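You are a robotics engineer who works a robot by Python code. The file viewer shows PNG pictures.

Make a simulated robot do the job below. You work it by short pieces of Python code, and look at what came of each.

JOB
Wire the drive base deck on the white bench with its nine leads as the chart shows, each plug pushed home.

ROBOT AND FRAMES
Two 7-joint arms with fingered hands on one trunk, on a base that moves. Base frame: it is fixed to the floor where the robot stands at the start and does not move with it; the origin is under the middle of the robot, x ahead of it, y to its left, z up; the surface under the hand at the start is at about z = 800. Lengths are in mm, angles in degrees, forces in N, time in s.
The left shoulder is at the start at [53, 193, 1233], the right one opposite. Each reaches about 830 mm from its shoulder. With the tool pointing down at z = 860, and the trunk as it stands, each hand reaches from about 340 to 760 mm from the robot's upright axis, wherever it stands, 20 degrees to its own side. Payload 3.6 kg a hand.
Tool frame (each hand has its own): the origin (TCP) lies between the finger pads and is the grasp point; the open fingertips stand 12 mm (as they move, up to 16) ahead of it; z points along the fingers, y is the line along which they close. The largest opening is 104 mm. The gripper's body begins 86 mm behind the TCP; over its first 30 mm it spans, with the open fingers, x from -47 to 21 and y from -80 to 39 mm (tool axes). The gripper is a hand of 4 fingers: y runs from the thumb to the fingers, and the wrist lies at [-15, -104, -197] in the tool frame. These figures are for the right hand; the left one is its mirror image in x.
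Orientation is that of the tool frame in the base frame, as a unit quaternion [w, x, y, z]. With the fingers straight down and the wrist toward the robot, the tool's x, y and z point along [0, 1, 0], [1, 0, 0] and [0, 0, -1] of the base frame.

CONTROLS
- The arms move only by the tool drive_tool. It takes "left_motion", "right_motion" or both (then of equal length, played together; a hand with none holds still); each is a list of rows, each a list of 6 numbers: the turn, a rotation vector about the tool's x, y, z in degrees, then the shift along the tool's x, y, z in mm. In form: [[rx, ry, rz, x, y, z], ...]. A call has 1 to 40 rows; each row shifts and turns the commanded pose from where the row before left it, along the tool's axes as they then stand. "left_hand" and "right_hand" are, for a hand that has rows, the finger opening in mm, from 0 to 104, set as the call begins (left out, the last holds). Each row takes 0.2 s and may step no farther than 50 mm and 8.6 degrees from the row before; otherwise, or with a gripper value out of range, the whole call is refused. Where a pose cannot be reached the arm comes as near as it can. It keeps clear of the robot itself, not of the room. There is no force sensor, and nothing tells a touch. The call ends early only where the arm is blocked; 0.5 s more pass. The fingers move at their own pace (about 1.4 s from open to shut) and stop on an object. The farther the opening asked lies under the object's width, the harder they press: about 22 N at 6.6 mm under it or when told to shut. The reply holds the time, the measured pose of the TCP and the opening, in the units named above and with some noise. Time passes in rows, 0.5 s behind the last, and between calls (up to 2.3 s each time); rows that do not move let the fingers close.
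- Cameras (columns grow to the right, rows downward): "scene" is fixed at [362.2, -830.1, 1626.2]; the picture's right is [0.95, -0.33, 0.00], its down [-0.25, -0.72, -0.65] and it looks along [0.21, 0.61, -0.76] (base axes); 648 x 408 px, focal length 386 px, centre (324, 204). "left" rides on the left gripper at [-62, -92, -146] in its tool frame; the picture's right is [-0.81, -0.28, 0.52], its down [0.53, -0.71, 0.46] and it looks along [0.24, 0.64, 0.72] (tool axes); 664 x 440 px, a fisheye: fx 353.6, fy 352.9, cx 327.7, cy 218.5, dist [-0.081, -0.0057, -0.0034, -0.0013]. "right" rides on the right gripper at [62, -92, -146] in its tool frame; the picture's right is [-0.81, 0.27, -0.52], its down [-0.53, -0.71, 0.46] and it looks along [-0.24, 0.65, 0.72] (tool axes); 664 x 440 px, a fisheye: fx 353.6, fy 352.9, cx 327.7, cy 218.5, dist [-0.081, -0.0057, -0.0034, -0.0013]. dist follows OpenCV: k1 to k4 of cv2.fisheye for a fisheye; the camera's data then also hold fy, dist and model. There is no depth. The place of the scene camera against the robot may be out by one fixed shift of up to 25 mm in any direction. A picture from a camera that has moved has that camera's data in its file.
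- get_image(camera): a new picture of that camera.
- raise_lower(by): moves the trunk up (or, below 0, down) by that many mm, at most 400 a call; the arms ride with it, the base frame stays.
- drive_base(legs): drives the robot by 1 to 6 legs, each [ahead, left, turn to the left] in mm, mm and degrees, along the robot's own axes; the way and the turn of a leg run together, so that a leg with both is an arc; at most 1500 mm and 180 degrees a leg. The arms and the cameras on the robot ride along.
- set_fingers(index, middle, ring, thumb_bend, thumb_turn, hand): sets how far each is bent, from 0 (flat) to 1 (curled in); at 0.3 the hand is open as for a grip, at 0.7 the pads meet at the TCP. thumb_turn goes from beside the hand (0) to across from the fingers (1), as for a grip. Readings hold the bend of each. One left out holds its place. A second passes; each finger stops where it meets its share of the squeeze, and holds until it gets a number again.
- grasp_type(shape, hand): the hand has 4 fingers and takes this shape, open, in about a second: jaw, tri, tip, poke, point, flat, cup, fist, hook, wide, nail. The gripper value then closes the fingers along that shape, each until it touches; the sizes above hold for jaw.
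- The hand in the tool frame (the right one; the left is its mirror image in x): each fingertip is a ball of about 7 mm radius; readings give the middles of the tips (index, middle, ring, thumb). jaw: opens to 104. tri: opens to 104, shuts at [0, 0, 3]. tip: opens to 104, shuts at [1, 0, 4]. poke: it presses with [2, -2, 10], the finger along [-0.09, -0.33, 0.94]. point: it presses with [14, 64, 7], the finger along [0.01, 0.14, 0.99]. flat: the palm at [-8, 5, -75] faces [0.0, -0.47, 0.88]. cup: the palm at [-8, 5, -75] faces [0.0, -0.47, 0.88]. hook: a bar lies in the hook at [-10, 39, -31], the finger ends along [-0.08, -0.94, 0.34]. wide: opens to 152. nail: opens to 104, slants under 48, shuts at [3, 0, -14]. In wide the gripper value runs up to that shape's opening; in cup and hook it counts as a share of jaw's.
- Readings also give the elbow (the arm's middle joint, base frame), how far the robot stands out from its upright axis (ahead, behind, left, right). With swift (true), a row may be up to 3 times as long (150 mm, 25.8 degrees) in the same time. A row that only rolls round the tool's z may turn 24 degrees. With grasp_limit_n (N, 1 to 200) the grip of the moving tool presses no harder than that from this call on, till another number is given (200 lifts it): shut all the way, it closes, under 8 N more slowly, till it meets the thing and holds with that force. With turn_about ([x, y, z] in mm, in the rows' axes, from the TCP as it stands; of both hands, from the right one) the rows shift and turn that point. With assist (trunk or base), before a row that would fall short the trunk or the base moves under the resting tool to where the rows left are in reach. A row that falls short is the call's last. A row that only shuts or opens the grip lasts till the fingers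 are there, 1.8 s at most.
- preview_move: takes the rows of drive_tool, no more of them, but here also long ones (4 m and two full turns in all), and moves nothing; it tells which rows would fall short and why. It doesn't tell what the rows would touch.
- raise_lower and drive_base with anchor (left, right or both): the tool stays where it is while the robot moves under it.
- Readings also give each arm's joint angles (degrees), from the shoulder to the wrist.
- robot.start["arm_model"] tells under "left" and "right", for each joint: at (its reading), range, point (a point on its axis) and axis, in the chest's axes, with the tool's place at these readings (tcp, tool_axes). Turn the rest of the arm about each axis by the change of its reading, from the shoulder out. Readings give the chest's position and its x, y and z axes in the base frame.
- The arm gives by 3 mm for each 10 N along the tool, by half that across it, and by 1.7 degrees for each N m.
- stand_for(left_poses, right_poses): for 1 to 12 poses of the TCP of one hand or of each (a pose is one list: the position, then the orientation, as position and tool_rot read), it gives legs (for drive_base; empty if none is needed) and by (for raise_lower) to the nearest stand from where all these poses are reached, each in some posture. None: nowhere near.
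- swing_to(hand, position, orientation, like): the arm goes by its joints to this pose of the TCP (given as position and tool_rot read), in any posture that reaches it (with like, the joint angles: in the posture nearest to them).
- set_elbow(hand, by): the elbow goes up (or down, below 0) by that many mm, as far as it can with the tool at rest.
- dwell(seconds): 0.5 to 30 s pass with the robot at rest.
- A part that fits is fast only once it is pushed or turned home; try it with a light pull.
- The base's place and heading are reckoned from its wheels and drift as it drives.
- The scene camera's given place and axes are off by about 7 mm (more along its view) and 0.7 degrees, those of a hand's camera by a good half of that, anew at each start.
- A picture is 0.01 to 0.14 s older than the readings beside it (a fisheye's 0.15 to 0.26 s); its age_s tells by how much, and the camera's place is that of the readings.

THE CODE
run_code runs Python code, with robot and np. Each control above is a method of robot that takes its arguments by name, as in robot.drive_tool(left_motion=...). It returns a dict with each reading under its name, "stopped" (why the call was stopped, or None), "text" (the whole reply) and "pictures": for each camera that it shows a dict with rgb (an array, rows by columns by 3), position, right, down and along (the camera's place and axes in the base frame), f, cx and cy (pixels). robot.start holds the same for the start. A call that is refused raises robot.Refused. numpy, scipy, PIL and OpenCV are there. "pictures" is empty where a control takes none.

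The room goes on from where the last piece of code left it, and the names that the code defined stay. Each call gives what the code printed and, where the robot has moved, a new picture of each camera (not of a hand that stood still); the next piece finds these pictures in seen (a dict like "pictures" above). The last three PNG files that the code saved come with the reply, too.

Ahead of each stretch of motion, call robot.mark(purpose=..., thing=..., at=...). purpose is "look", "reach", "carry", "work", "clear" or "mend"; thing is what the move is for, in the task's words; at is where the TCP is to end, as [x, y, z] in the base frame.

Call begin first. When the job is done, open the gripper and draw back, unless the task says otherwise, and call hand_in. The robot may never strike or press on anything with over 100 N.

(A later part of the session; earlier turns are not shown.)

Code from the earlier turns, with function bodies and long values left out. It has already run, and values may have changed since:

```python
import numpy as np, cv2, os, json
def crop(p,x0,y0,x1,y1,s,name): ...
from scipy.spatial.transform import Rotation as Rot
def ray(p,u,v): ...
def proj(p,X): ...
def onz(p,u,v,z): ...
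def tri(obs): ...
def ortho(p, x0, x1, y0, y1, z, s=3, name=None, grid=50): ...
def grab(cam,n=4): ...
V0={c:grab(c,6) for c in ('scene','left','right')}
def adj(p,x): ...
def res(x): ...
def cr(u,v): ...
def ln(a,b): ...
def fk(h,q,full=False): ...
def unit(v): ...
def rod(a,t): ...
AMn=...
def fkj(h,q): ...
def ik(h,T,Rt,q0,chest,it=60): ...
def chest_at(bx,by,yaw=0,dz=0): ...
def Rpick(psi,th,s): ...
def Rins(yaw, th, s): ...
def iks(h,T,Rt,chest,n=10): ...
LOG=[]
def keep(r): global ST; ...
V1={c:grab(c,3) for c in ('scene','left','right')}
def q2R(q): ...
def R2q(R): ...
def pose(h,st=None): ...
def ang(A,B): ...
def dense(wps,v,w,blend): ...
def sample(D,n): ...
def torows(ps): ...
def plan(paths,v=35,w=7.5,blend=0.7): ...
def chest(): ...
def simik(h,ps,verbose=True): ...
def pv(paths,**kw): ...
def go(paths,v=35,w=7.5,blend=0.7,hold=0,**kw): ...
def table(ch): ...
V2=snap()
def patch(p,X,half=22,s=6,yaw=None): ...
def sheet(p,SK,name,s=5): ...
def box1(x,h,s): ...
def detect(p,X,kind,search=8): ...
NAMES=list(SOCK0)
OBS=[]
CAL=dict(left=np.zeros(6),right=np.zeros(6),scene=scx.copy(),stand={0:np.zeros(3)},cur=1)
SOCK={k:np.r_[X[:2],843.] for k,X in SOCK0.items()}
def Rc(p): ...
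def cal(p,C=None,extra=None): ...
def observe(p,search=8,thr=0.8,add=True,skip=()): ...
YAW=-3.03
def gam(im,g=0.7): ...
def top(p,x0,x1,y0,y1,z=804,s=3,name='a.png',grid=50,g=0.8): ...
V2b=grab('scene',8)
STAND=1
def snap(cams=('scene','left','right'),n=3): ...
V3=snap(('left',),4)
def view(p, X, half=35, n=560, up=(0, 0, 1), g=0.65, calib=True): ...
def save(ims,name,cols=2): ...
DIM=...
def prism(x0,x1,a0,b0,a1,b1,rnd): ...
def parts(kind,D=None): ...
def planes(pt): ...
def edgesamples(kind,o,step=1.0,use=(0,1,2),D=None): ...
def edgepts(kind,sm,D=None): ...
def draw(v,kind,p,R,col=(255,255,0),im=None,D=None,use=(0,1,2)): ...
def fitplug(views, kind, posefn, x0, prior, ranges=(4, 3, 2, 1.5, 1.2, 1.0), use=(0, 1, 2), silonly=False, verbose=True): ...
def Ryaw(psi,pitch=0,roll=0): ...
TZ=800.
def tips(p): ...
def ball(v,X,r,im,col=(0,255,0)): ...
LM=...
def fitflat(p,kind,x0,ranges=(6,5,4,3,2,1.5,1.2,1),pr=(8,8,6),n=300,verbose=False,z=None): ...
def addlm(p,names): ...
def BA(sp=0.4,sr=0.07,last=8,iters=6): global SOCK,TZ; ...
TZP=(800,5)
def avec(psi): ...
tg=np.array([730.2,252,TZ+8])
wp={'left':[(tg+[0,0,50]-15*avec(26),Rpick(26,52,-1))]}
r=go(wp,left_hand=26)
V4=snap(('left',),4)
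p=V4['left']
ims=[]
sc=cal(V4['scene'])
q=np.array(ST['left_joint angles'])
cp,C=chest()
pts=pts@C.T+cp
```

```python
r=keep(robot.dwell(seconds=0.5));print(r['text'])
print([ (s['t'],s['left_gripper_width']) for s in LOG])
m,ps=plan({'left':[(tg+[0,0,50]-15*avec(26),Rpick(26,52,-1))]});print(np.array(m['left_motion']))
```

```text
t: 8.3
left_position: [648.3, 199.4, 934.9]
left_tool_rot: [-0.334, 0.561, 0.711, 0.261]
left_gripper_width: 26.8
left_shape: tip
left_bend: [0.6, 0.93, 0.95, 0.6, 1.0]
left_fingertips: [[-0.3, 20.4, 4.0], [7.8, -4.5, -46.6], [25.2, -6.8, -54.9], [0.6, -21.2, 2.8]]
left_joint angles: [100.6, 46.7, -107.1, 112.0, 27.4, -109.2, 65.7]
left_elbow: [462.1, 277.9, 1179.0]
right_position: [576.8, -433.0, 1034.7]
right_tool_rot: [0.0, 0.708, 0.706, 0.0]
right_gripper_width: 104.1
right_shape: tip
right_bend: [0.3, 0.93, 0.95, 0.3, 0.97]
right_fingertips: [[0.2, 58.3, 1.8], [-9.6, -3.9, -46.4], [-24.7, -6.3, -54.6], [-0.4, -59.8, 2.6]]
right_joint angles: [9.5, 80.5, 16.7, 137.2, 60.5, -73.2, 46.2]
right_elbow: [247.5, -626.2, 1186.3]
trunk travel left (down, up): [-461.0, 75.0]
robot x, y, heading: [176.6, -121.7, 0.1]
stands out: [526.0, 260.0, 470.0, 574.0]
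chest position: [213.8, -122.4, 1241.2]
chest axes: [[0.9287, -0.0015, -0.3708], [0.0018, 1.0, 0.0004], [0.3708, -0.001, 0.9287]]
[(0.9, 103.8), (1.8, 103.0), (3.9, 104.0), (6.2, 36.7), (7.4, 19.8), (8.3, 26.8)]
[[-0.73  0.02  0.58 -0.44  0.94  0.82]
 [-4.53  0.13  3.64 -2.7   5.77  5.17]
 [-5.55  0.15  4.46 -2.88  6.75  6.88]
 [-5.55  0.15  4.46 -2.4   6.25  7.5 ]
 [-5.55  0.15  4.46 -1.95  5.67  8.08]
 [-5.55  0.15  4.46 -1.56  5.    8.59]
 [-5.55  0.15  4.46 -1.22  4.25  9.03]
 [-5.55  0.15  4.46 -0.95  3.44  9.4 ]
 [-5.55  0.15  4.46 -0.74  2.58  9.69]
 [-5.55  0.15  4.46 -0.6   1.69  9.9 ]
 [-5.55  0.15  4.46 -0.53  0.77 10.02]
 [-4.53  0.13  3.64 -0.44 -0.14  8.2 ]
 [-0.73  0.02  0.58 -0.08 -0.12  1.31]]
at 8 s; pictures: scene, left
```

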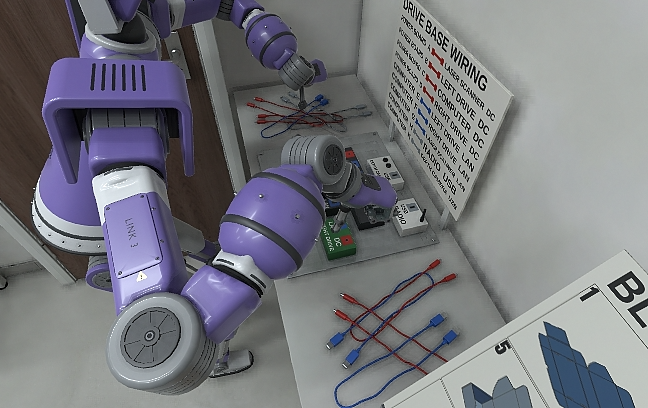

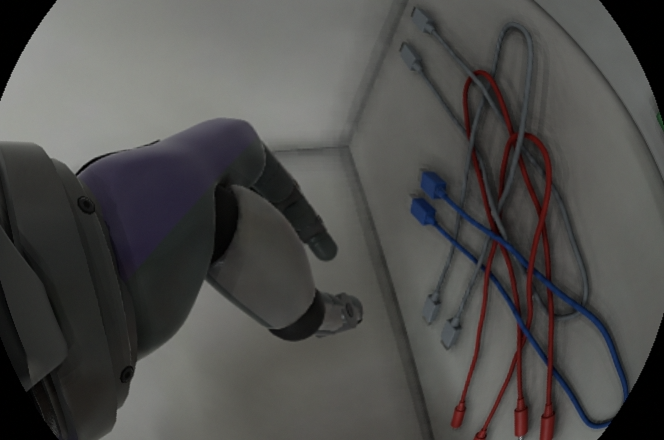

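```python
def plane(p,a,b): q=cal(p);n=unit(np.cross(ray(q,*a),ray(q,*b)));return n,n@q['position']
n1,d1=plane(V3['left'],(345,115.5),(260,117.5));n2,d2=plane(V4['scene'],(357,68),(362,2))
for z in (850,1000): 
    xy=np.linalg.solve([n1[:2],n2[:2]],[d1-n1[2]*z,d2-n2[2]*z]);print('corner',xy,'wall y at x=400',xy[1]+(xy[0]-400)*np.tan(np.radians(3.03)))
def swivel(h,p,R,q0=None,n=14,step=8):
    ch=chest();q,e,pts=ik(h,p,R,ST[h+'_joint angles'] if q0 is None else q0,ch,100);out=[(q,e,pts)]
    for sg in (1,-1):
        qq=q.copy();prev=None
        for i in range(n):
            t,r_,pp,ax=fkj(h,qq);J=np.vstack([np.cross(ax,t-pp).T,200*ax.T]);nv=np.linalg.svd(J)[2][-1]
            nv=nv*(np.sign(nv@prev) if prev is not None else sg);prev=nv
            qq,e,pts=ik(h,p,R,qq+step*nv*2,ch,30)
            if e>1: break
            if sg==1: out.append((qq,e,pts))
            else: out.insert(0,(qq,e,pts))
    for q,e,pts in out[::2]: print(q.round(),'e %.1f'%e,'elbow',pts[3].round())
print('now');swivel('left',*pose('left'))
print('hover');swivel('left',tg+[0,0,50]-15*avec(26),Rpick(26,52,-1))
```

```text
corner [926.29 427.95] wall y at x=400 455.804500848147
corner [918.48 412.21] wall y at x=400 439.65915815404236
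now
[  87.   48.  -90.  112.   18. -113.   55.] e 0.3 elbow [ 441.  283. 1136.]
[  87.   48.  -90.  112.   18. -113.   55.] e 0.3 elbow [ 441.  283. 1136.]
[  87.   48.  -90.  112.   18. -113.   55.] e 0.3 elbow [ 441.  283. 1136.]
[  87.   48.  -90.  112.   18. -113.   55.] e 0.3 elbow [ 441.  283. 1136.]
[  87.   48.  -90.  112.   18. -113.   55.] e 0.3 elbow [ 441.  283. 1136.]
[  87.   48.  -90.  112.   18. -113.   55.] e 0.3 elbow [ 441.  283. 1136.]
[  87.   48.  -90.  112.   18. -113.   56.] e 0.1 elbow [ 441.  283. 1137.]
[ 101.   47. -107.  112.   27. -109.   66.] e 0.0 elbow [ 461.  278. 1180.]
[ 116.   41. -127.  112.   39. -102.   77.] e 0.1 elbow [ 484.  257. 1236.]
[ 128.   31. -145.  112.   49.  -91.   88.] e 0.1 elbow [ 505.  215. 1288.]
[ 128.   31. -145.  112.   49.  -91.   88.] e 0.0 elbow [ 505.  215. 1288.]
[ 128.   31. -145.  112.   49.  -91.   88.] e 0.0 elbow [ 505.  215. 1288.]
[ 128.   31. -145.  112.   49.  -91.   88.] e 0.0 elbow [ 505.  215. 1288.]
[ 128.   31. -145.  112.   49.  -91.   88.] e 0.0 elbow [ 505.  215. 1288.]
[ 128.   31. -145.  112.   49.  -91.   88.] e 0.0 elbow [ 505.  215. 1288.]
hover
[ 116.   67. -145.   98.  -62.  -24.   90.] e 0.3 elbow [ 373.  350. 1220.]
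[ 116.   67. -145.   98.  -62.  -24.   90.] e 0.3 elbow [ 373.  350. 1220.]
[ 116.   67. -145.   98.  -62.  -24.   90.] e 0.3 elbow [ 373.  350. 1220.]
[ 116.   67. -145.   98.  -62.  -24.   90.] e 0.3 elbow [ 373.  350. 1220.]
[ 116.   67. -145.   98.  -62.  -24.   90.] e 0.3 elbow [ 373.  350. 1220.]
[ 116.   67. -145.   98.  -62.  -24.   90.] e 0.2 elbow [ 373.  350. 1221.]
[ 108.   70. -132.   98.  -60.  -20.   84.] e 0.0 elbow [ 357.  356. 1205.]
[  91.   74. -111.   98.  -53.  -14.   71.] e 0.2 elbow [ 336.  361. 1183.]
[ 74.  74. -91.  98. -42. -11.  56.] e 0.1 elbow [ 322.  363. 1166.]
[ 62.  74. -75.  98. -27.  -8.  37.] e 0.1 elbow [ 312.  362. 1152.]
[ 52.  73. -63.  98.  -8.  -8.  16.] e 0.0 elbow [ 304.  361. 1140.]
[ 45.  72. -54.  98.  11.  -8.  -6.] e 0.0 elbow [ 297.  359. 1129.]
[ 38.  69. -44.  98.  31.  -9. -28.] e 0.0 elbow [ 289.  355. 1116.]
[ 30.  66. -32.  98.  48. -12. -50.] e 0.0 elbow [ 278.  348. 1096.]
[ 22.  57. -17.  98.  60. -20. -70.] e 0.1 elbow [ 262.  329. 1059.]
at 8 s; pictures: none, as the robot has not moved
```

```python
def spheres(h,p,R,w=30):
    o=w/2+7;S_=np.array([[0,-o,3,9],[0,o,4,9],[0,-o-10,-18,11],[0,-o*.5-32,-50,18],[3,o+9,-18,10],[5,o*.4+28,-45,12],[-10,18,-36,14],[-28,18,-38,14],[-18,-3,-50,15],[-12,12,-80,35],[-12,-25,-102,36],[-15,-65,-145,46],[-15,-104,-197,55],[64,-97,-152,23]],float)
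    if h=='left': S_[:,0]*=-1
    return np.c_[p+S_[:,:3]@R.T,S_[:,3]]
def armsph(pts):
    return np.array([np.r_[pts[3],68],np.r_[pts[3]*.55+pts[5]*.45,68],np.r_[pts[3]*.35+pts[5]*.65,66],np.r_[pts[3]*.6+pts[1]*.4,55]])
def envclear(Sp,deckz=None):
    x,y,z,r=Sp.T;deckz=deckz or 845
    d=dict(left=(440-.053*(x-400))-y-r-np.where(x<430,15,0),back=(890+.053*(y+150))-x-r,
      chart=np.linalg.norm([np.maximum(836+.045*(y+402)-x,0),np.maximum(np.maximum(-402-y,y-50),0),np.maximum(893-z,0)],axis=0)-r,
      poster=np.linalg.norm([np.maximum(420-x,0),np.maximum(y+735,0)],axis=0)-r,
      bench=np.linalg.norm([np.maximum(412+.05*y-x,0),np.maximum(z-TZ,0)],axis=0)-r,
      deck=np.linalg.norm([np.maximum(np.maximum(462-x,x-810),0),np.maximum(np.maximum(-365-y,y-45),0),np.maximum(z-deckz,0)],axis=0)-r)
    return {k:round(float(v.min())) for k,v in d.items()}
def ssd(A,B): return (np.linalg.norm(A[:,None,:3]-B[None,:,:3],axis=2)-A[:,None,3]-B[None,:,3]).min()
def occl(o,X,Sp):
    d=X-o;L=np.linalg.norm(d);d=d/L;t=np.clip((Sp[:,:3]-o)@d,0,L);return (np.linalg.norm(o+t[:,None]*d-Sp[:,:3],axis=1)-Sp[:,3]).min()
CT={}
for h in('left','right'):
    p=V1[h];P_,R=pose(h,p['st']);CT[h]=(R.T@(p['position']-P_),R.T@Rc(p))
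def camat(h,P_,R):
    M=R@CT[h][1];p={k:V1[h][k] for k in('f','fy','cx','cy','dist','model','cam')};p.update(position=P_+R@CT[h][0],right=M[:,0],down=M[:,1],along=M[:,2],stand=CAL['cur']);return p
def freeview(h,uv):
    u,v=uv;u=u if h=='right' else 664-u
    return min(285-u,v-40,400-v,300-np.hypot(u-330,v-220))
from scipy.optimize import minimize
def obs_pose(h,targets,others,ch=None,az=None,dist=230,el=36,start=None,wmove=1.,zmin=905):
    ch=ch or chest();p0,R0=start or pose(h);az=az if az is not None else (65 if h=='right' else -71)
    def mk(x): return p0+x[:3]*30,Rot.from_rotvec(x[3:]*.2).as_matrix()@R0
    sh=ch[0]+ch[1]@AMn[h]['p'][1];sg=1 if h=='left' else -1
    def cost(x,rep=False):
        p,R=mk(x);c=camat(h,p,R);Sp=spheres(h,p,R,ST[h+'_gripper_width']);J=wmove*(.01*x[:3]@x[:3]+.05*x[3:]@x[3:]);info=[]
        for X in targets:
            d=X-c['position'];L=np.linalg.norm(d);a=np.degrees(np.arctan2(d[1],d[0]));e=-np.degrees(np.arcsin(d[2]/L));uv=proj(c,X);fv=freeview(h,uv)
            J+=(((L-dist)/60)**2+((a-az)/22)**2+((e-el)/10)**2+(max(0,45-fv)/12)**2)/len(targets);info.append((round(L),round(a),round(e),uv.round()))
        cl=envclear(Sp,zmin);J+=sum((max(0,(5 if k=='deck' else 35)-v)/6)**2 for k,v in cl.items());dd=min(ssd(Sp,o) for o in others);J+=(max(0,45-dd)/6)**2
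        wr=Sp[12,:3];L=np.linalg.norm(wr-sh);J+=(max(0,L-520)/15)**2+(max(0,290-L)/15)**2+(max(0,np.degrees(np.arccos(unit(wr-sh)@(R@[0,.602,.798])))-55)/10)**2+(max(0,ch[0][0]+190-wr[0])/20)**2
        if rep: print(info,cl,'other',round(dd),'wrist',wr.round())
        return J
    o=minimize(cost,np.zeros(6),method='Powell',options=dict(xtol=1e-2,ftol=1e-3));cost(o.x,True);return mk(o.x)
def inspose(k,h,th=52,up=0,yaw=None): return SOCK[k]+[0,0,14+up],Rins(YAW if yaw is None else yaw,th,1 if h=='right' else -1)
ch2=(chest()[0]+[0,-65,0],chest()[1])
oth=[spheres('left',*inspose(k,'left',up=u)) for k in('E','LDLAN') for u in(0,60)]
OBSP=obs_pose('right',[SOCK['E']+[0,0,10],SOCK['LDLAN']+[0,0,10]],oth,ch2,dist=250);print(OBSP)
print(ik('right',*OBSP,ST['right_joint angles'],ch2))
```

```text
[(314, 39, 43, array([198., 194.])), (315, 69, 43, array([ 75., 192.]))] {'left': 633, 'back': 170, 'chart': 128, 'poster': 348, 'bench': 104, 'deck': 4} other 103 wrist [ 533. -332. 1099.]
(array([ 646.  , -239.08,  931.13]), array([[-0.34,  0.93,  0.11],
       [ 0.92,  0.31,  0.24],
       [ 0.19,  0.18, -0.96]]))
(array([-57.26, 139.48,  48.22, 124.36,  13.76, -43.38, 111.88]), np.float64(0.02688019768211261), array([[ 232.15, -312.03, 1233.73],
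       [ 232.03, -380.03, 1233.71],
       [ 301.79, -440.95, 1247.2 ],
       [ 482.08, -566.75, 1262.41],
       [ 517.16, -496.13, 1206.41],
       [ 532.36, -332.63, 1099.61],
       [ 567.94, -311.85, 1063.24]]))
at 8 s; pictures: none, as the robot has not moved
```

```python
robot.mark(purpose='reach',thing='blue LAN lead, first plug',at=tg.tolist())
r=keep(robot.drive_base(legs=[[0,-68,0]],anchor='left'));print(r['text'])
def newstand():
    global STAND
    CAL['stand'][CAL['cur']]=np.zeros(3);STAND+=1;CAL['cur']=STAND
newstand()
V5=snap(('left','right'),3)
print(observe(V5['right'],8).keys())
ims=addlm(V5['left'],['B3b','B3a','R4a','R4b','R3a']);save(ims,'a.png',5)
BA(last=3)
```

```text
t: 10.3
left_position: [649.2, 199.5, 935.1]
left_tool_rot: [-0.334, 0.561, 0.711, 0.261]
left_gripper_width: 27.0
left_shape: tip
left_bend: [0.6, 0.93, 0.95, 0.6, 1.0]
left_fingertips: [[-0.3, 20.4, 4.0], [7.8, -4.5, -46.6], [25.2, -6.8, -54.9], [0.6, -21.2, 2.8]]
left_joint angles: [101.1, 57.1, -107.7, 111.9, 23.3, -100.5, 60.4]
left_elbow: [422.2, 248.3, 1191.7]
right_position: [577.0, -498.9, 1034.3]
right_tool_rot: [0.0, 0.708, 0.706, 0.0]
right_gripper_width: 104.1
right_shape: tip
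right_bend: [0.3, 0.93, 0.95, 0.3, 0.97]
right_fingertips: [[0.2, 58.3, 1.8], [-9.6, -3.9, -46.4], [-24.7, -6.3, -54.6], [-0.4, -59.8, 2.6]]
right_joint angles: [9.4, 80.4, 16.7, 137.2, 60.5, -73.2, 46.2]
right_elbow: [250.3, -692.7, 1185.9]
trunk travel left (down, up): [-461.0, 75.0]
robot x, y, heading: [179.0, -187.3, -0.1]
stands out: [526.0, 260.0, 510.0, 574.0]
chest position: [214.4, -189.8, 1240.3]
chest axes: [[0.9288, -0.0015, -0.3707], [0.0018, 1.0, 0.0005], [0.3707, -0.0011, 0.9288]]
dict_keys(['LSLAN', 'CDC', 'E', 'F', 'G', 'H', 'K', 'RDLAN', 'RDDC', 'DEP', 'RAD'])
left B3b [730.37 249.18  26.01]
left B3a [721.49 280.22  28.79]
left R4a [506.54 239.96 166.6 ]
left R4b [496.82 210.2  164.54]
left R3a [517.86 336.21 138.22]
left [-0.02  0.23  0.03 -4.    5.43 -5.56] sd [0.09 0.1  0.09 1.6  1.75 1.07]
right [ 0.16 -0.2   0.21 -0.07  0.93  3.75] sd [0.09 0.08 0.09 2.02 2.19 1.39]
scene [ -0.25  -0.44   0.01 -10.53  11.28 -28.8 ] sd [0.09 0.1  0.11 2.92 4.34 3.26]
{0: array([-0.42, -1.36, -0.24]), 1: array([-2.56, -0.54, -0.14])} z 843.88 +-1.87  TZ 806.10 +-1.92 E [ 694.61 -100.43  843.88] [2.23 1.34]
5 left n=0+6 rms 0.00 0.31 [-0.05 -0.   -0.08  0.28 -0.43  0.02]
6 right n=11+0 rms 0.05 0.00 [-0.04 -0.01 -0.09  0.16 -0.38 -0.16]
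7 left n=0+5 rms 0.00 0.24 [ 0.06  0.02  0.03 -0.15  0.38  0.08]
at 10 s; pictures: scene, right, a.png
```

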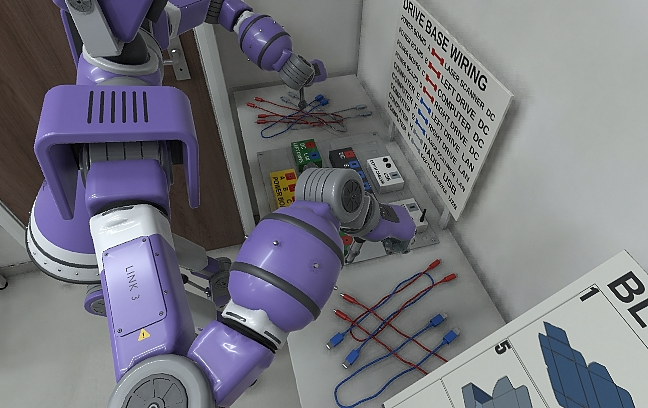

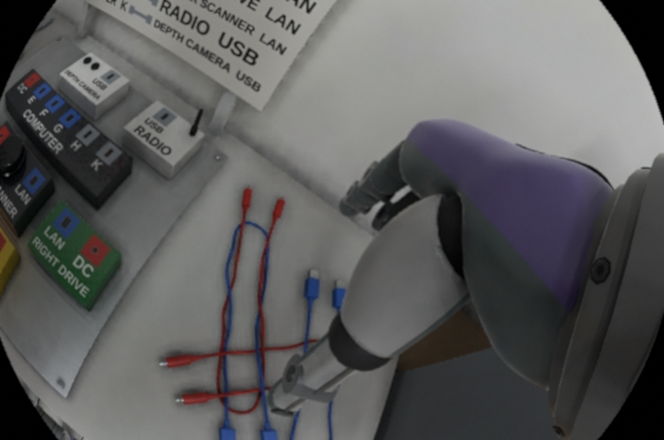

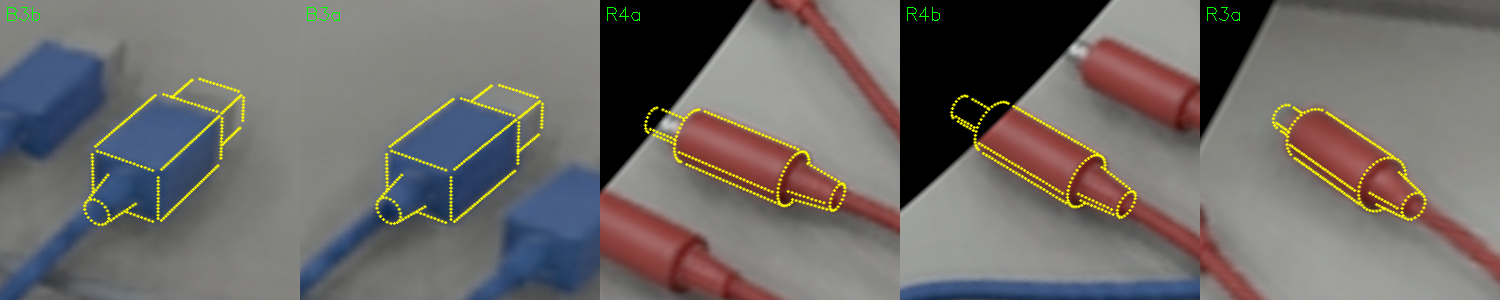

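```python
del V5['left']['lm']['R4b']
tg=np.array([LM['B3b'][1],LM['B3b'][2],TZ+8]);print(tg)
def check(paths,**kw):
    m,ps=plan(paths,**kw);n=len(list(m.values())[0]);S_={}
    for h in('left','right'):
        pp=ps.get(h,[pose(h)]*(n+1));o=simik(h,pp,h in ps);S_[h]=[np.r_[spheres(h,p,R,ST[h+'_gripper_width']),armsph(x[2])] for (p,R),x in zip(pp,o)]
        if h in ps: print('  clear',envclear(np.vstack(S_[h])),'q6 max',round(max(abs(x[0][5]) for x in o)))
    print('rows',n,'between arms',round(min(ssd(a,b) for a,b in zip(S_['left'],S_['right']))))
    t=robot.preview_move(**{k:x[:40] for k,x in m.items()})['text'];print('\n'.join(l for l in t.split('\n') if 'fingertips' not in l));return 'every row is in reach' in t
wp={'left':[(tg+[0,0,50]-15*avec(26),Rpick(26,52,-1))],'right':[OBSP]}
if check(wp):
    r=go(wp)
    print(ST['stands out'],ST['chest position'])
    V6=snap(('left','right'),4);print(observe(V6['right'],8).keys(),observe(V6['left'],8).keys())
    ims=addlm(V6['left'],['B3b','B3a']);save(ims,'a.png');crop(gam(V6['left']['rgb']),0,0,664,440,2,'b.png')
```

```text
[725.91 248.09 814.1 ]
left max err 0.3 q end [  82.   78.  -99.   89. -111.  -10.  127.] elbow [ 314.  301. 1181.] wrist [535. 271. 997.]
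  clear {'left': 59, 'back': 177, 'chart': 177, 'poster': 718, 'bench': 47, 'deck': 95} q6 max 101
right max err 0.2 q end [-57. 140.  48. 124.  14. -44. 112.] elbow [ 484. -567. 1262.] wrist [ 532. -333. 1100.]
  clear {'left': 633, 'back': 170, 'chart': 128, 'poster': 30, 'bench': 102, 'deck': 64} q6 max 74
rows 13 between arms 384
every row is in reach
STOPPED stopped in row 5 (left hand): the arm was blocked; the commanded pose is now the measured one
left at [661.  206.9 920.9] err [-51.43 -34.62  56.8 ] 61.58 deg w 27.0 q [ 102.   64. -112.  116.   12.  -86.   54.] elbow [392.7, 269.4, 1188.0]
right at [ 588.9 -450.  1014.1] err [ -57.1  -210.92   82.97] 20.00 deg w 104.1 q [ -2. 105.  14. 139.  54. -50.  69.] elbow [297.0, -680.0, 1296.4]
[526.0, 260.0, 532.0, 567.0] [212.9, -190.0, 1236.4]
dict_keys(['D', 'LSDC', 'LSLAN', 'E', 'F', 'G']) dict_keys([])
left B3b [725.16 247.84  28.86]
left B3a [715.95 278.39  28.36]
at 12 s; pictures: scene, right, left, a.png, b.png
```

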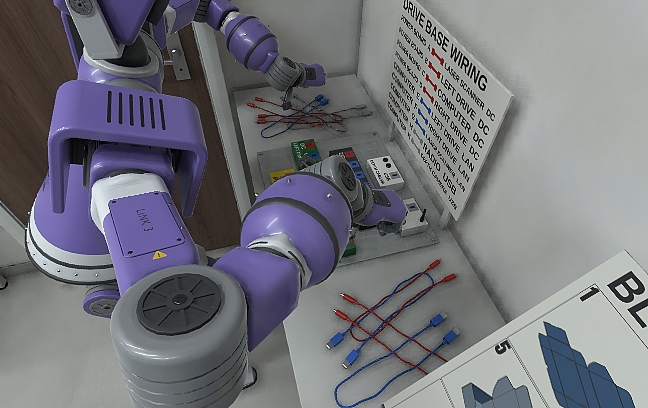

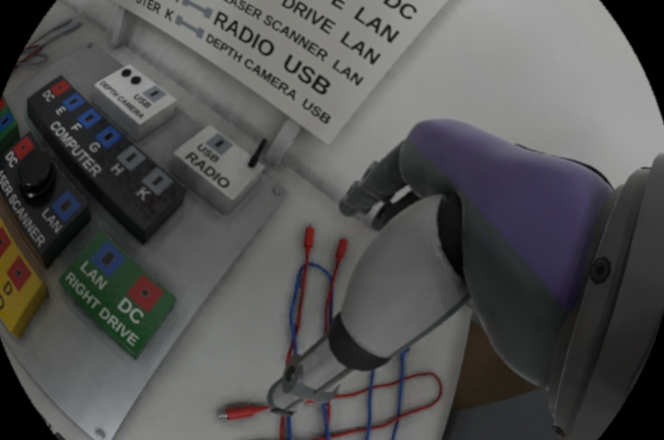

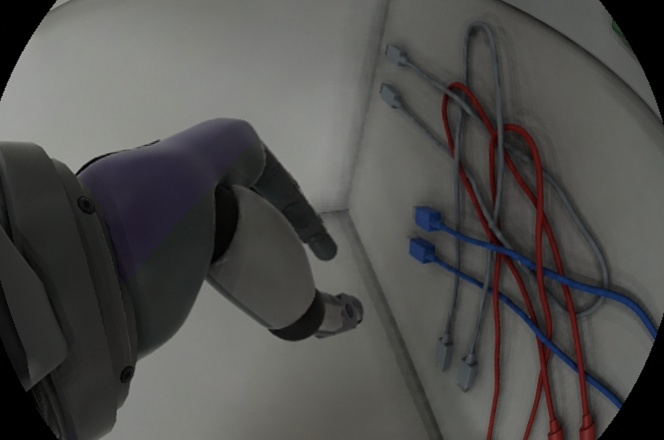

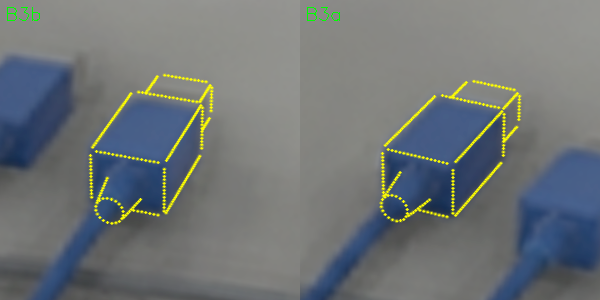

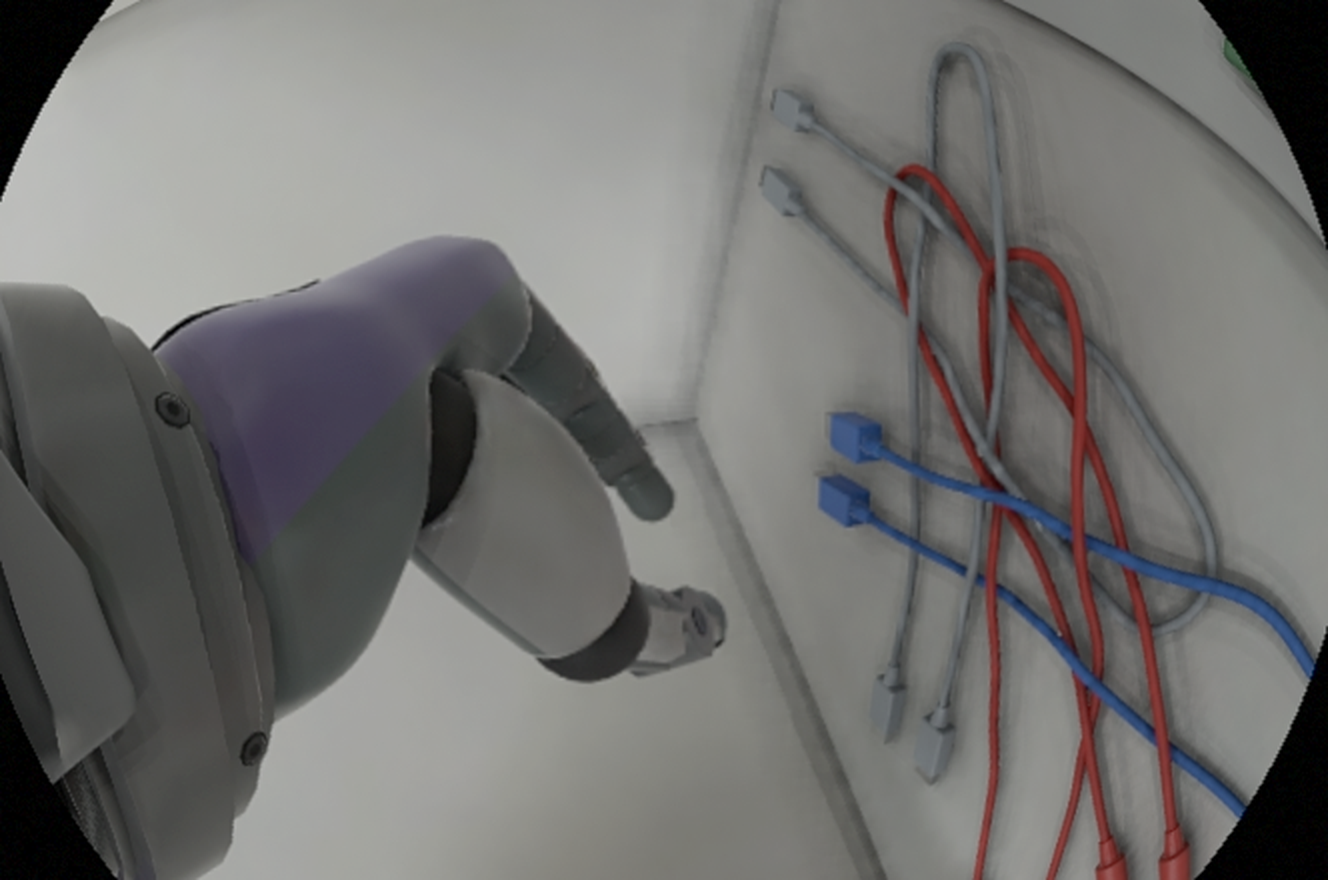

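```python
print(r['text'])
for nm,p in (('V0l',V0['left']),('V2l',V2['left']),('V3',V3['left']),('V5',V5['left']),('V6',V6['left']),('V6r',V6['right']),('V0r',V0['right']),('sc',V2b)):
    print(nm,proj(cal(p),np.array([[430,350,1190],[430,440,1190],[430,440,1100],[600,430,1200]])).round().tolist())
crop(gam(V3['left']['rgb'],.5),0,240,400,440,3,'a.png')
crop(gam(V2b['rgb'],.6),170,0,400,100,6,'b.png')
crop(gam(V2['left']['rgb'],.5),0,0,330,440,2.5,'c.png')
```

```text
t: 11.6
left_position: [661.0, 206.9, 920.9]
left_tool_rot: [-0.297, 0.651, 0.625, 0.312]
left_gripper_width: 27.0
left_shape: tip
left_bend: [0.6, 0.93, 0.95, 0.6, 1.0]
left_fingertips: [[-0.3, 20.4, 4.0], [7.8, -4.5, -46.6], [25.2, -6.8, -54.9], [0.6, -21.2, 2.8]]
left_joint angles: [101.5, 63.7, -111.7, 115.9, 12.3, -86.2, 53.6]
left_elbow: [392.7, 269.4, 1188.0]
right_position: [588.9, -450.0, 1014.1]
right_tool_rot: [-0.002, 0.683, 0.73, 0.024]
right_gripper_width: 104.1
right_shape: tip
right_bend: [0.3, 0.93, 0.95, 0.3, 0.97]
right_fingertips: [[0.2, 58.3, 1.8], [-9.6, -3.9, -46.4], [-24.7, -6.3, -54.6], [-0.4, -59.8, 2.6]]
right_joint angles: [-2.4, 105.3, 13.6, 138.6, 53.6, -49.5, 69.2]
right_elbow: [297.0, -680.0, 1296.4]
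left joints allow a turn about the tool's z of: [220.0, -40.0]
right joints allow a turn about the tool's z of: [110.0, -30.0]
trunk travel left (down, up): [-459.0, 78.0]
robot x, y, heading: [178.9, -187.2, -0.1]
stands out: [526.0, 260.0, 532.0, 567.0]
chest position: [212.9, -190.0, 1236.4]
chest axes: [[0.9263, -0.0015, -0.3768], [0.0018, 1.0, 0.0006], [0.3768, -0.0012, 0.9263]]
stopped in row 5 (left hand): the arm was blocked; the commanded pose is now the measured one
V0l [[-28.0, 352.0], [-21.0, 369.0], [25.0, 407.0], [-21.0, 243.0]]
V2l [[53.0, 460.0], [41.0, 459.0], [64.0, 497.0], [-16.0, 383.0]]
V3 [[126.0, 499.0], [143.0, 480.0], [203.0, 483.0], [98.0, 366.0]]
V5 [[124.0, 522.0], [143.0, 509.0], [205.0, 516.0], [95.0, 398.0]]
V6 [[121.0, 541.0], [144.0, 548.0], [208.0, 565.0], [91.0, 449.0]]
V6r [[120.0, 84.0], [114.0, 79.0], [57.0, 70.0], [79.0, -6.0]]
V0r [[84.0, -4.0], [85.0, 6.0], [38.0, 6.0], [96.0, -72.0]]
sc [[209.0, -18.0], [204.0, -30.0], [211.0, 3.0], [263.0, -39.0]]
at 12 s; pictures: a.png, b.png, c.png
```

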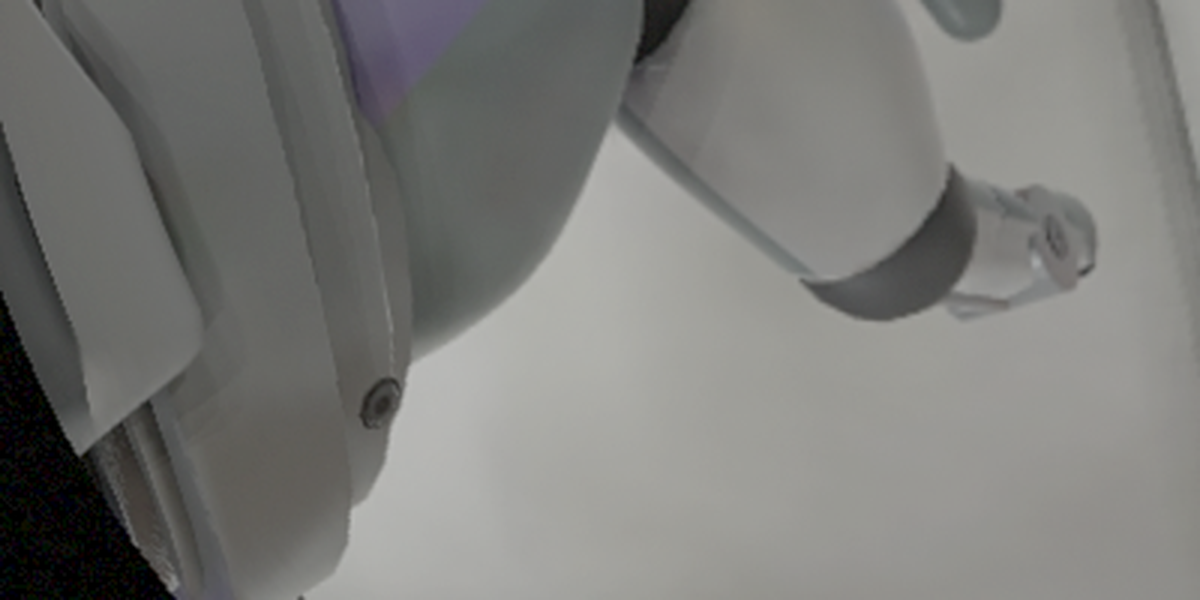

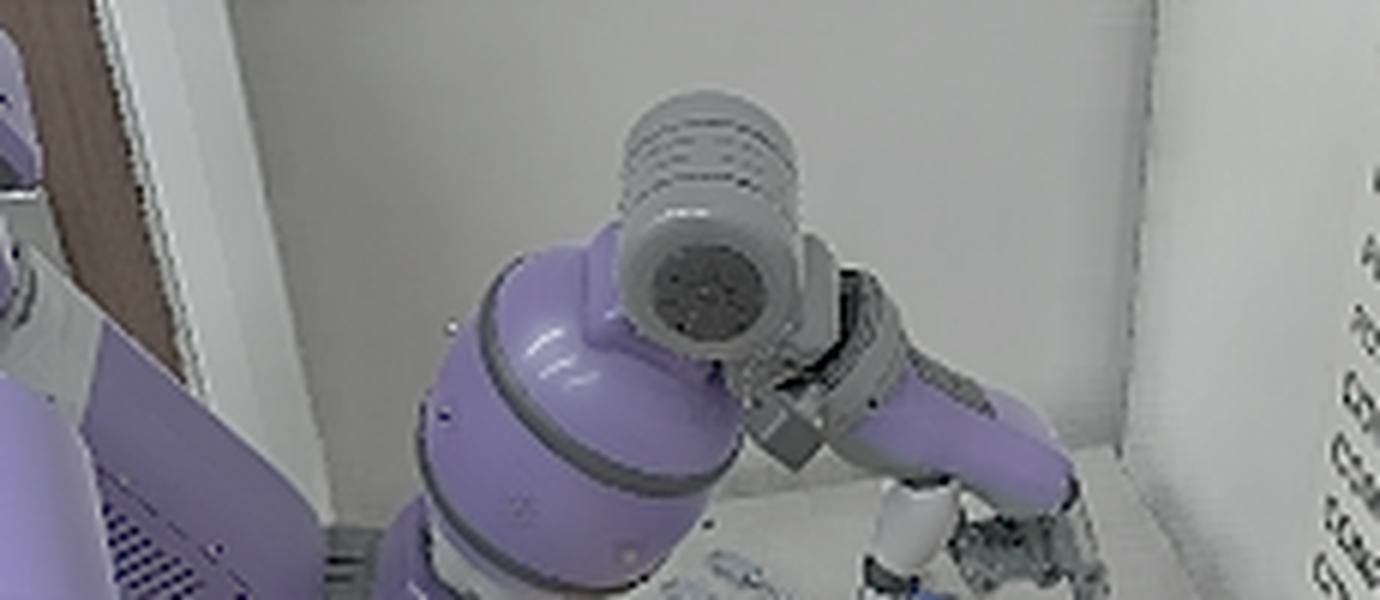

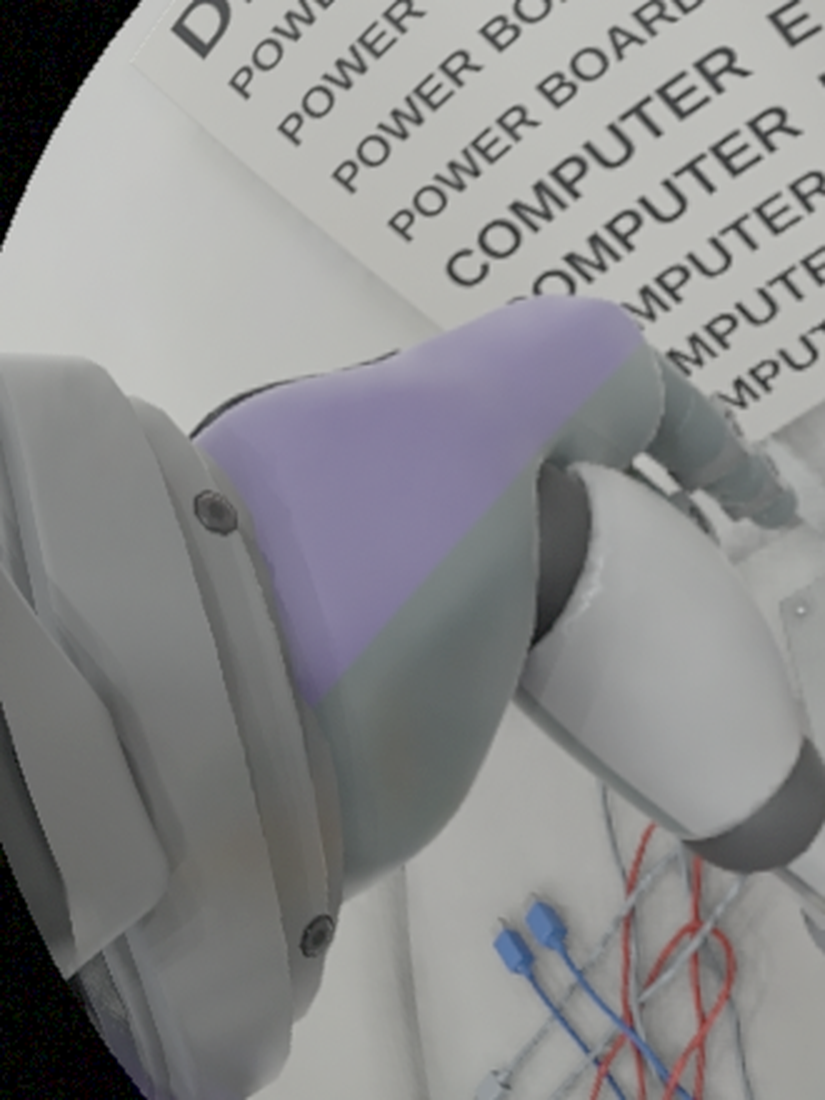

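```python
sc=cal(V1['scene'])
crop(gam(V1['scene']['rgb'],.6),150,170,290,290,8,'a.png')
for uv in [(247,244),(258,243),(180,257)]: print(uv,onz(sc,*uv,0))
sc2=cal(V2b)
for uv in [(5,238),(30,252),(60,283)]: print(uv,onz(sc2,*uv,0))
# frame edges: x,y if vertical
for a,b in [((184,0),(246,240)),((209,0),(227,85))]:
    n,d=plane(V1['scene'],a,b);print(n,[(y,round((d-n[1]*y-n[2]*1100)/n[0])) for y in (350,400,450)])
V6.update(snap(('scene',),4));crop(gam(V6['scene']['rgb'],.6),90,0,340,130,5,'b.png')
```

```text
(247, 244) [359.   336.86   0.  ]
(258, 243) [412.18 325.24   0.  ]
(180, 257) [ 36.43 365.62   0.  ]
(5, 238) [-780.28  760.31    0.  ]
(30, 252) [-651.01  628.6     0.  ]
(60, 283) [-497.99  398.13    0.  ]
[-1.  0. -0.] [(350, 355), (400, 355), (450, 355)]
[-1.    0.06 -0.  ] [(350, 421), (400, 424), (450, 427)]
at 12 s; pictures: a.png, b.png
```

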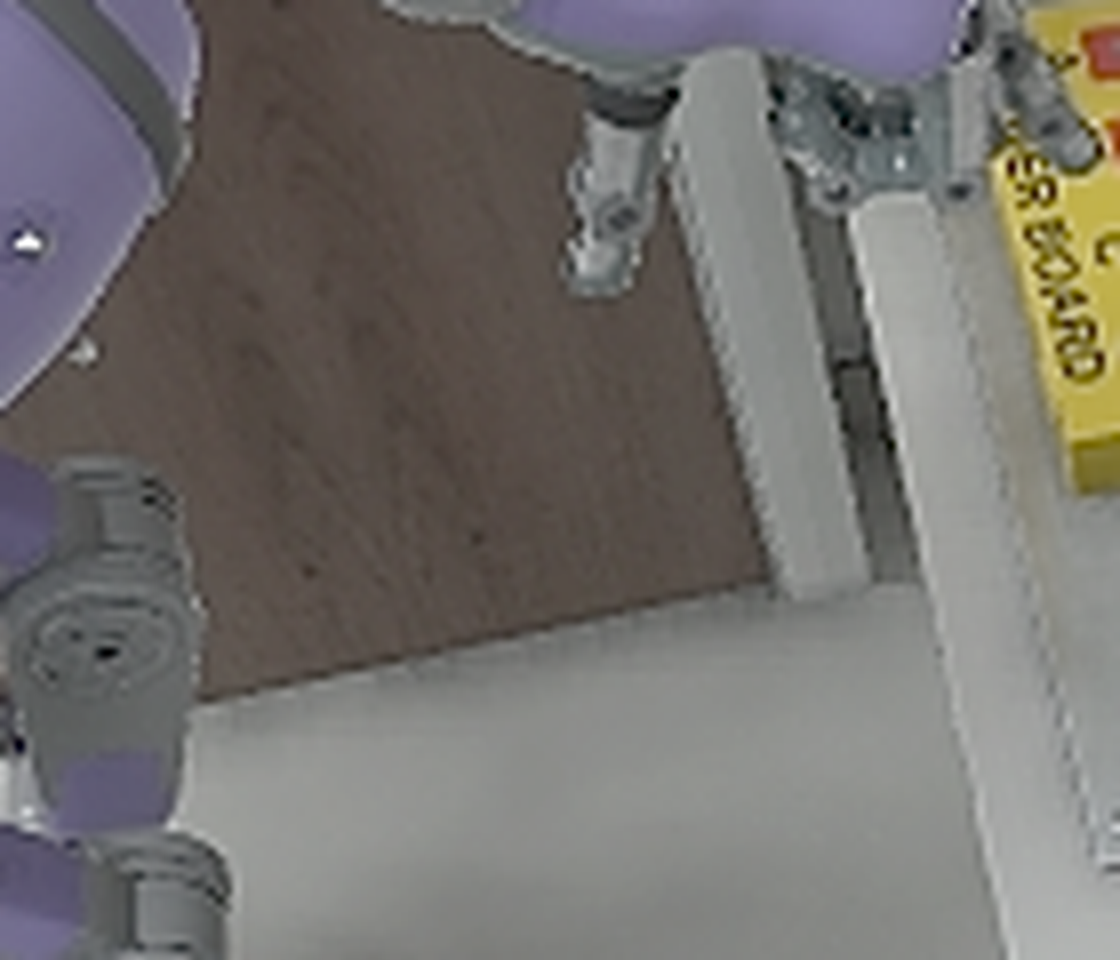

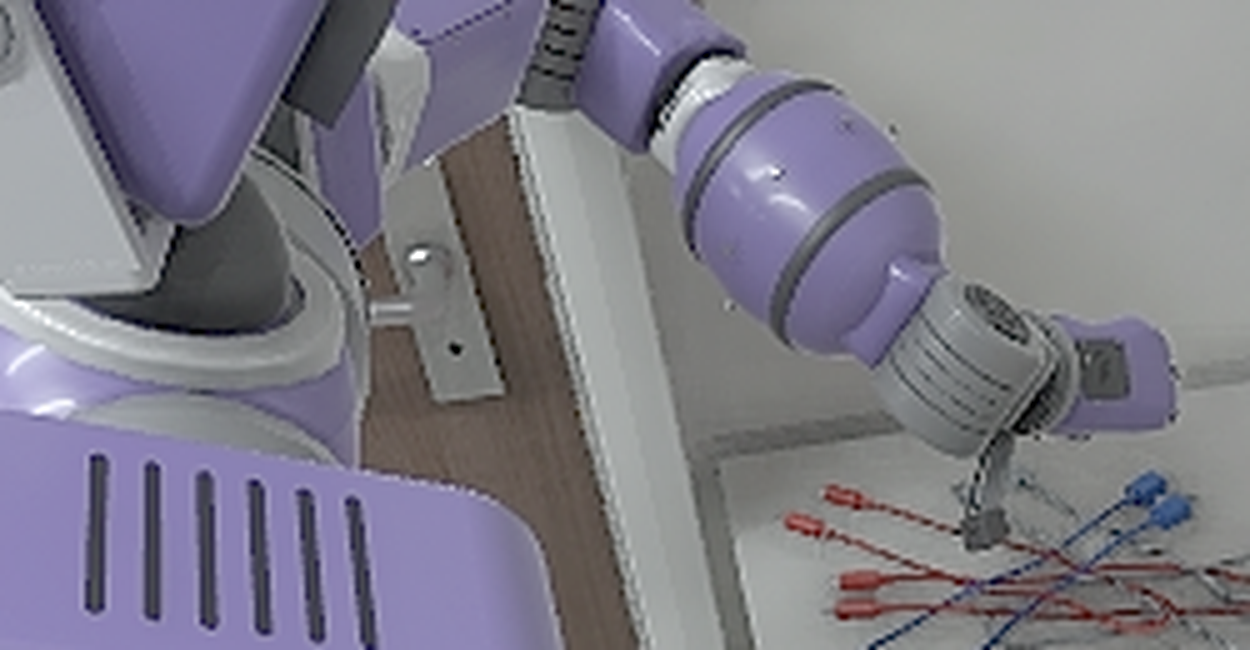

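```python
BA(last=4)
sc=cal(V1['scene'])
print('bench far edge',onz(sc,233.5,91,TZ),onz(sc,356,75,TZ))
n1,d1=plane(V3['left'],(345,115.5),(260,117.5));n2,d2=plane(V4['scene'],(357.5,68),(362.5,2));n3,d3=plane(V6['left'],(345,210.5),(322,213))
for z in (830,900,1000): print('corner',np.linalg.solve([n1[:2],n2[:2]],[d1-n1[2]*z,d2-n2[2]*z]),np.linalg.solve([n3[:2],n2[:2]],[d3-n3[2]*z,d2-n2[2]*z]))
for z in (0,-50,-100,-150): print(z,'toes',onz(sc,202.5,343,z+20).round(),onz(sc,196.5,301,z+20).round(),'door',onz(sc,246,243,z).round(),'frame',onz(sc,254,244.5,z).round(),'wall',onz(sc,261,242.5,z).round())
top(V3['left'],430,930,250,480,TZ,2.5,'a.png')
```

```text
left [-0.14  0.   -0.04 -5.96  1.75 -4.37] sd [0.09 0.1  0.09 1.51 1.48 1.  ]
right [ 0.37 -0.32  0.14 -1.63 -3.89  6.8 ] sd [0.09 0.08 0.09 1.87 2.02 1.34]
scene [ -0.25  -0.54   0.1   -4.34  14.72 -31.64] sd [0.09 0.1  0.1  2.72 4.16 3.09]
{0: array([ 0.91, -6.38, -0.26]), 1: array([-2.44, -3.64, -0.18])} z 847.80 +-1.76  TZ 808.83 +-1.84 E [ 698.23 -102.36  847.8 ] [1.9  1.28]
6 right n=11+0 rms 0.10 0.00 [-0.15 -0.13 -0.25  0.15 -1.92  0.2 ]
7 left n=0+4 rms 0.00 0.17 [-0.01  0.03  0.03 -0.26 -0.09 -0.09]
8 right n=6+0 rms 2.14 0.00 [ 0.11  0.27  0.3  -0.21  2.14 -1.27]
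9 left n=0+2 rms 0.00 0.31 [ 0.01 -0.04 -0.05  0.33 -0.11  0.18]
bench far edge [448.95 415.35 808.83] [902.52 378.11 808.83]
corner [928.9  427.74] [925.69 420.68]
corner [924.57 419.39] [923.6  417.26]
corner [918.38 407.47] [920.61 412.38]
0 toes [  95. -101.   20.] [95. 96. 20.] door [362. 346.   0.] frame [398. 324.   0.] wall [434. 325.   0.]
-50 toes [ 87. -78. -30.] [ 86. 124. -30.] door [363. 382. -50.] frame [400. 360. -50.] wall [436. 361. -50.]
-100 toes [ 78. -55. -80.] [ 78. 153. -80.] door [ 363.  419. -100.] frame [ 401.  396. -100.] wall [ 439.  397. -100.]
-150 toes [  70.  -33. -130.] [  70.  182. -130.] door [ 363.  455. -150.] frame [ 402.  432. -150.] wall [ 441.  432. -150.]
at 12 s; pictures: a.png
```

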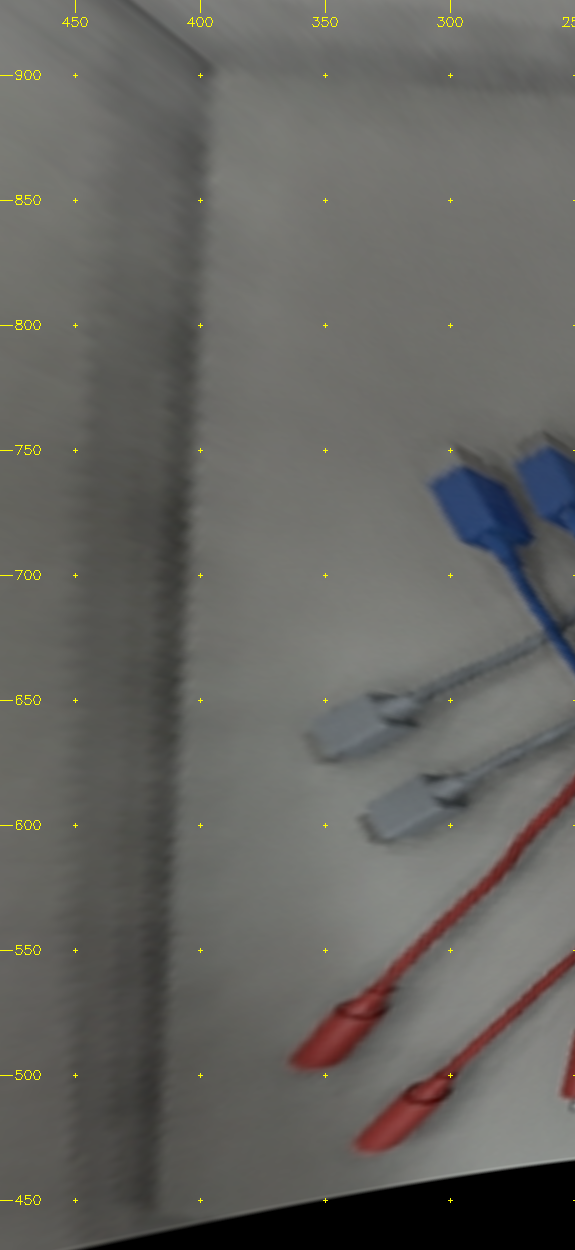

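```python
OBS[:]=[p for p in OBS if p is not V6['left'] and p is not V6['right']]
BA(last=0)
def envclear(Sp,deckz=None):
    x,y,z,r=Sp.T;deckz=deckz or 845
    def bx(x0,x1,y0,y1,z0,z1): return np.linalg.norm([np.maximum(np.maximum(x0-x,x-x1),0),np.maximum(np.maximum(y0-y,y-y1),0),np.maximum(np.maximum(z0-z,z-z1),0)],axis=0)-r
    d=dict(left=(425-.053*(x-400))-y-r,door=np.minimum(bx(-900,432,328,900,0,3000),bx(140,330,275,400,980,1090)),back=(890+.053*(y+150))-x-r,
      chart=np.linalg.norm([np.maximum(836+.045*(y+402)-x,0),np.maximum(np.maximum(-402-y,y-50),0),np.maximum(893-z,0)],axis=0)-r,
      poster=bx(420,2000,-2000,-735,0,1500),
      bench=np.linalg.norm([np.maximum(412+.05*y-x,0),np.maximum(z-TZ,0)],axis=0)-r,
      deck=bx(462,810,-365,45,0,deckz))
    return {k:round(float(v.min())) for k,v in d.items()}
robot.mark(purpose='look',thing='sockets E and LEFT DRIVE LAN',at=OBSP[0].tolist())
wp={'right':[(OBSP[0]+[0,60,0],OBSP[1])]}
if check(wp):
    r=go(wp,hold=1)
    V7=snap(('right',),3);print(observe(V7['right'],8).keys())
    robot.mark(purpose='mend',thing='left elbow, away from the door frame',at=(pose('left')[0]+[0,-60,0]).tolist())
    r=keep(robot.drive_base(legs=[[0,-62,0]]));newstand();print(r['text'])
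```

```text
left [-0.02  0.23  0.03 -4.05  5.4  -5.55] sd [0.09 0.1  0.09 1.6  1.76 1.08]
right [ 0.16 -0.2   0.21  0.02  0.93  3.75] sd [0.09 0.08 0.09 2.04 2.19 1.39]
scene [ -0.25  -0.45   0.01 -10.57  11.06 -28.59] sd [0.09 0.1  0.11 2.92 4.37 3.29]
{0: array([-0.42, -1.25, -0.24]), 1: array([-2.47, -0.48, -0.14])} z 843.78 +-1.88  TZ 806.00 +-1.93 E [ 694.81 -100.35  843.78] [2.25 1.35]
0 left n=18+2 rms 0.05 0.16 [ 0.03  0.1  -0.04 -0.16  0.23 -0.35]
1 right n=17+1 rms 0.06 0.41 [ 0.01  0.03  0.01  0.16 -0.23 -0.05]
2 scene n=18+13 rms 0.04 0.16 None
3 left n=14+2 rms 0.05 0.34 [-0.05 -0.07  0.09 -0.   -0.16  0.26]
4 right n=13+4 rms 0.08 0.11 [ 0.03 -0.02  0.08 -0.32  0.58  0.16]
5 left n=0+6 rms 0.00 0.27 [-0.05 -0.01 -0.07  0.32 -0.41 -0.03]
6 right n=11+0 rms 0.05 0.00 [-0.04 -0.02 -0.09  0.2  -0.37 -0.17]
7 left n=0+4 rms 0.00 0.23 [ 0.06  0.03  0.03 -0.18  0.37  0.15]
right max err 9.7 q end [-64. 145.  59. 122.  20. -49. 106.] elbow [ 501. -542. 1232.] wrist [ 534. -285. 1102.]
  clear {'left': 558, 'door': 475, 'back': 173, 'chart': 130, 'poster': 34, 'bench': 102, 'deck': 64} q6 max 51
rows 11 between arms 179
every row is in reach
right at [ 646.6 -180.5  930.7] err [ 0.6  -1.42 -0.43] 0.43 deg w 104.1 q [-66. 147.  62. 121.  22. -53. 105.] elbow [507.6, -531.1, 1221.6]
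dict_keys(['A', 'LSDC', 'LDDC', 'LDLAN', 'CDC', 'E', 'F', 'G', 'K'])
t: 16.4
left_position: [664.1, 146.5, 919.1]
left_tool_rot: [-0.295, 0.655, 0.622, 0.312]
left_gripper_width: 27.0
left_shape: tip
left_bend: [0.6, 0.93, 0.95, 0.6, 1.0]
left_fingertips: [[-0.3, 20.4, 4.0], [7.8, -4.5, -46.6], [25.2, -6.8, -54.9], [0.6, -21.2, 2.8]]
left_joint angles: [101.4, 63.9, -111.8, 115.9, 12.0, -85.7, 53.4]
left_elbow: [391.3, 209.2, 1191.9]
right_position: [647.2, -241.6, 930.8]
right_tool_rot: [-0.028, 0.576, 0.807, 0.13]
right_gripper_width: 104.1
right_shape: tip
right_bend: [0.3, 0.93, 0.95, 0.3, 0.97]
right_fingertips: [[0.2, 58.3, 1.8], [-9.6, -3.9, -46.4], [-24.7, -6.3, -54.6], [-0.4, -59.8, 2.6]]
right_joint angles: [-66.7, 146.6, 61.9, 121.2, 21.0, -52.5, 104.8]
right_elbow: [507.5, -596.6, 1219.9]
trunk travel left (down, up): [-458.0, 78.0]
robot x, y, heading: [178.1, -248.3, -0.3]
stands out: [533.0, 260.0, 532.0, 416.0]
chest position: [214.0, -250.5, 1237.1]
chest axes: [[0.9263, -0.0044, -0.3769], [0.005, 1.0, 0.0006], [0.3769, -0.0025, 0.9263]]
at 16 s; pictures: scene, right, left
```

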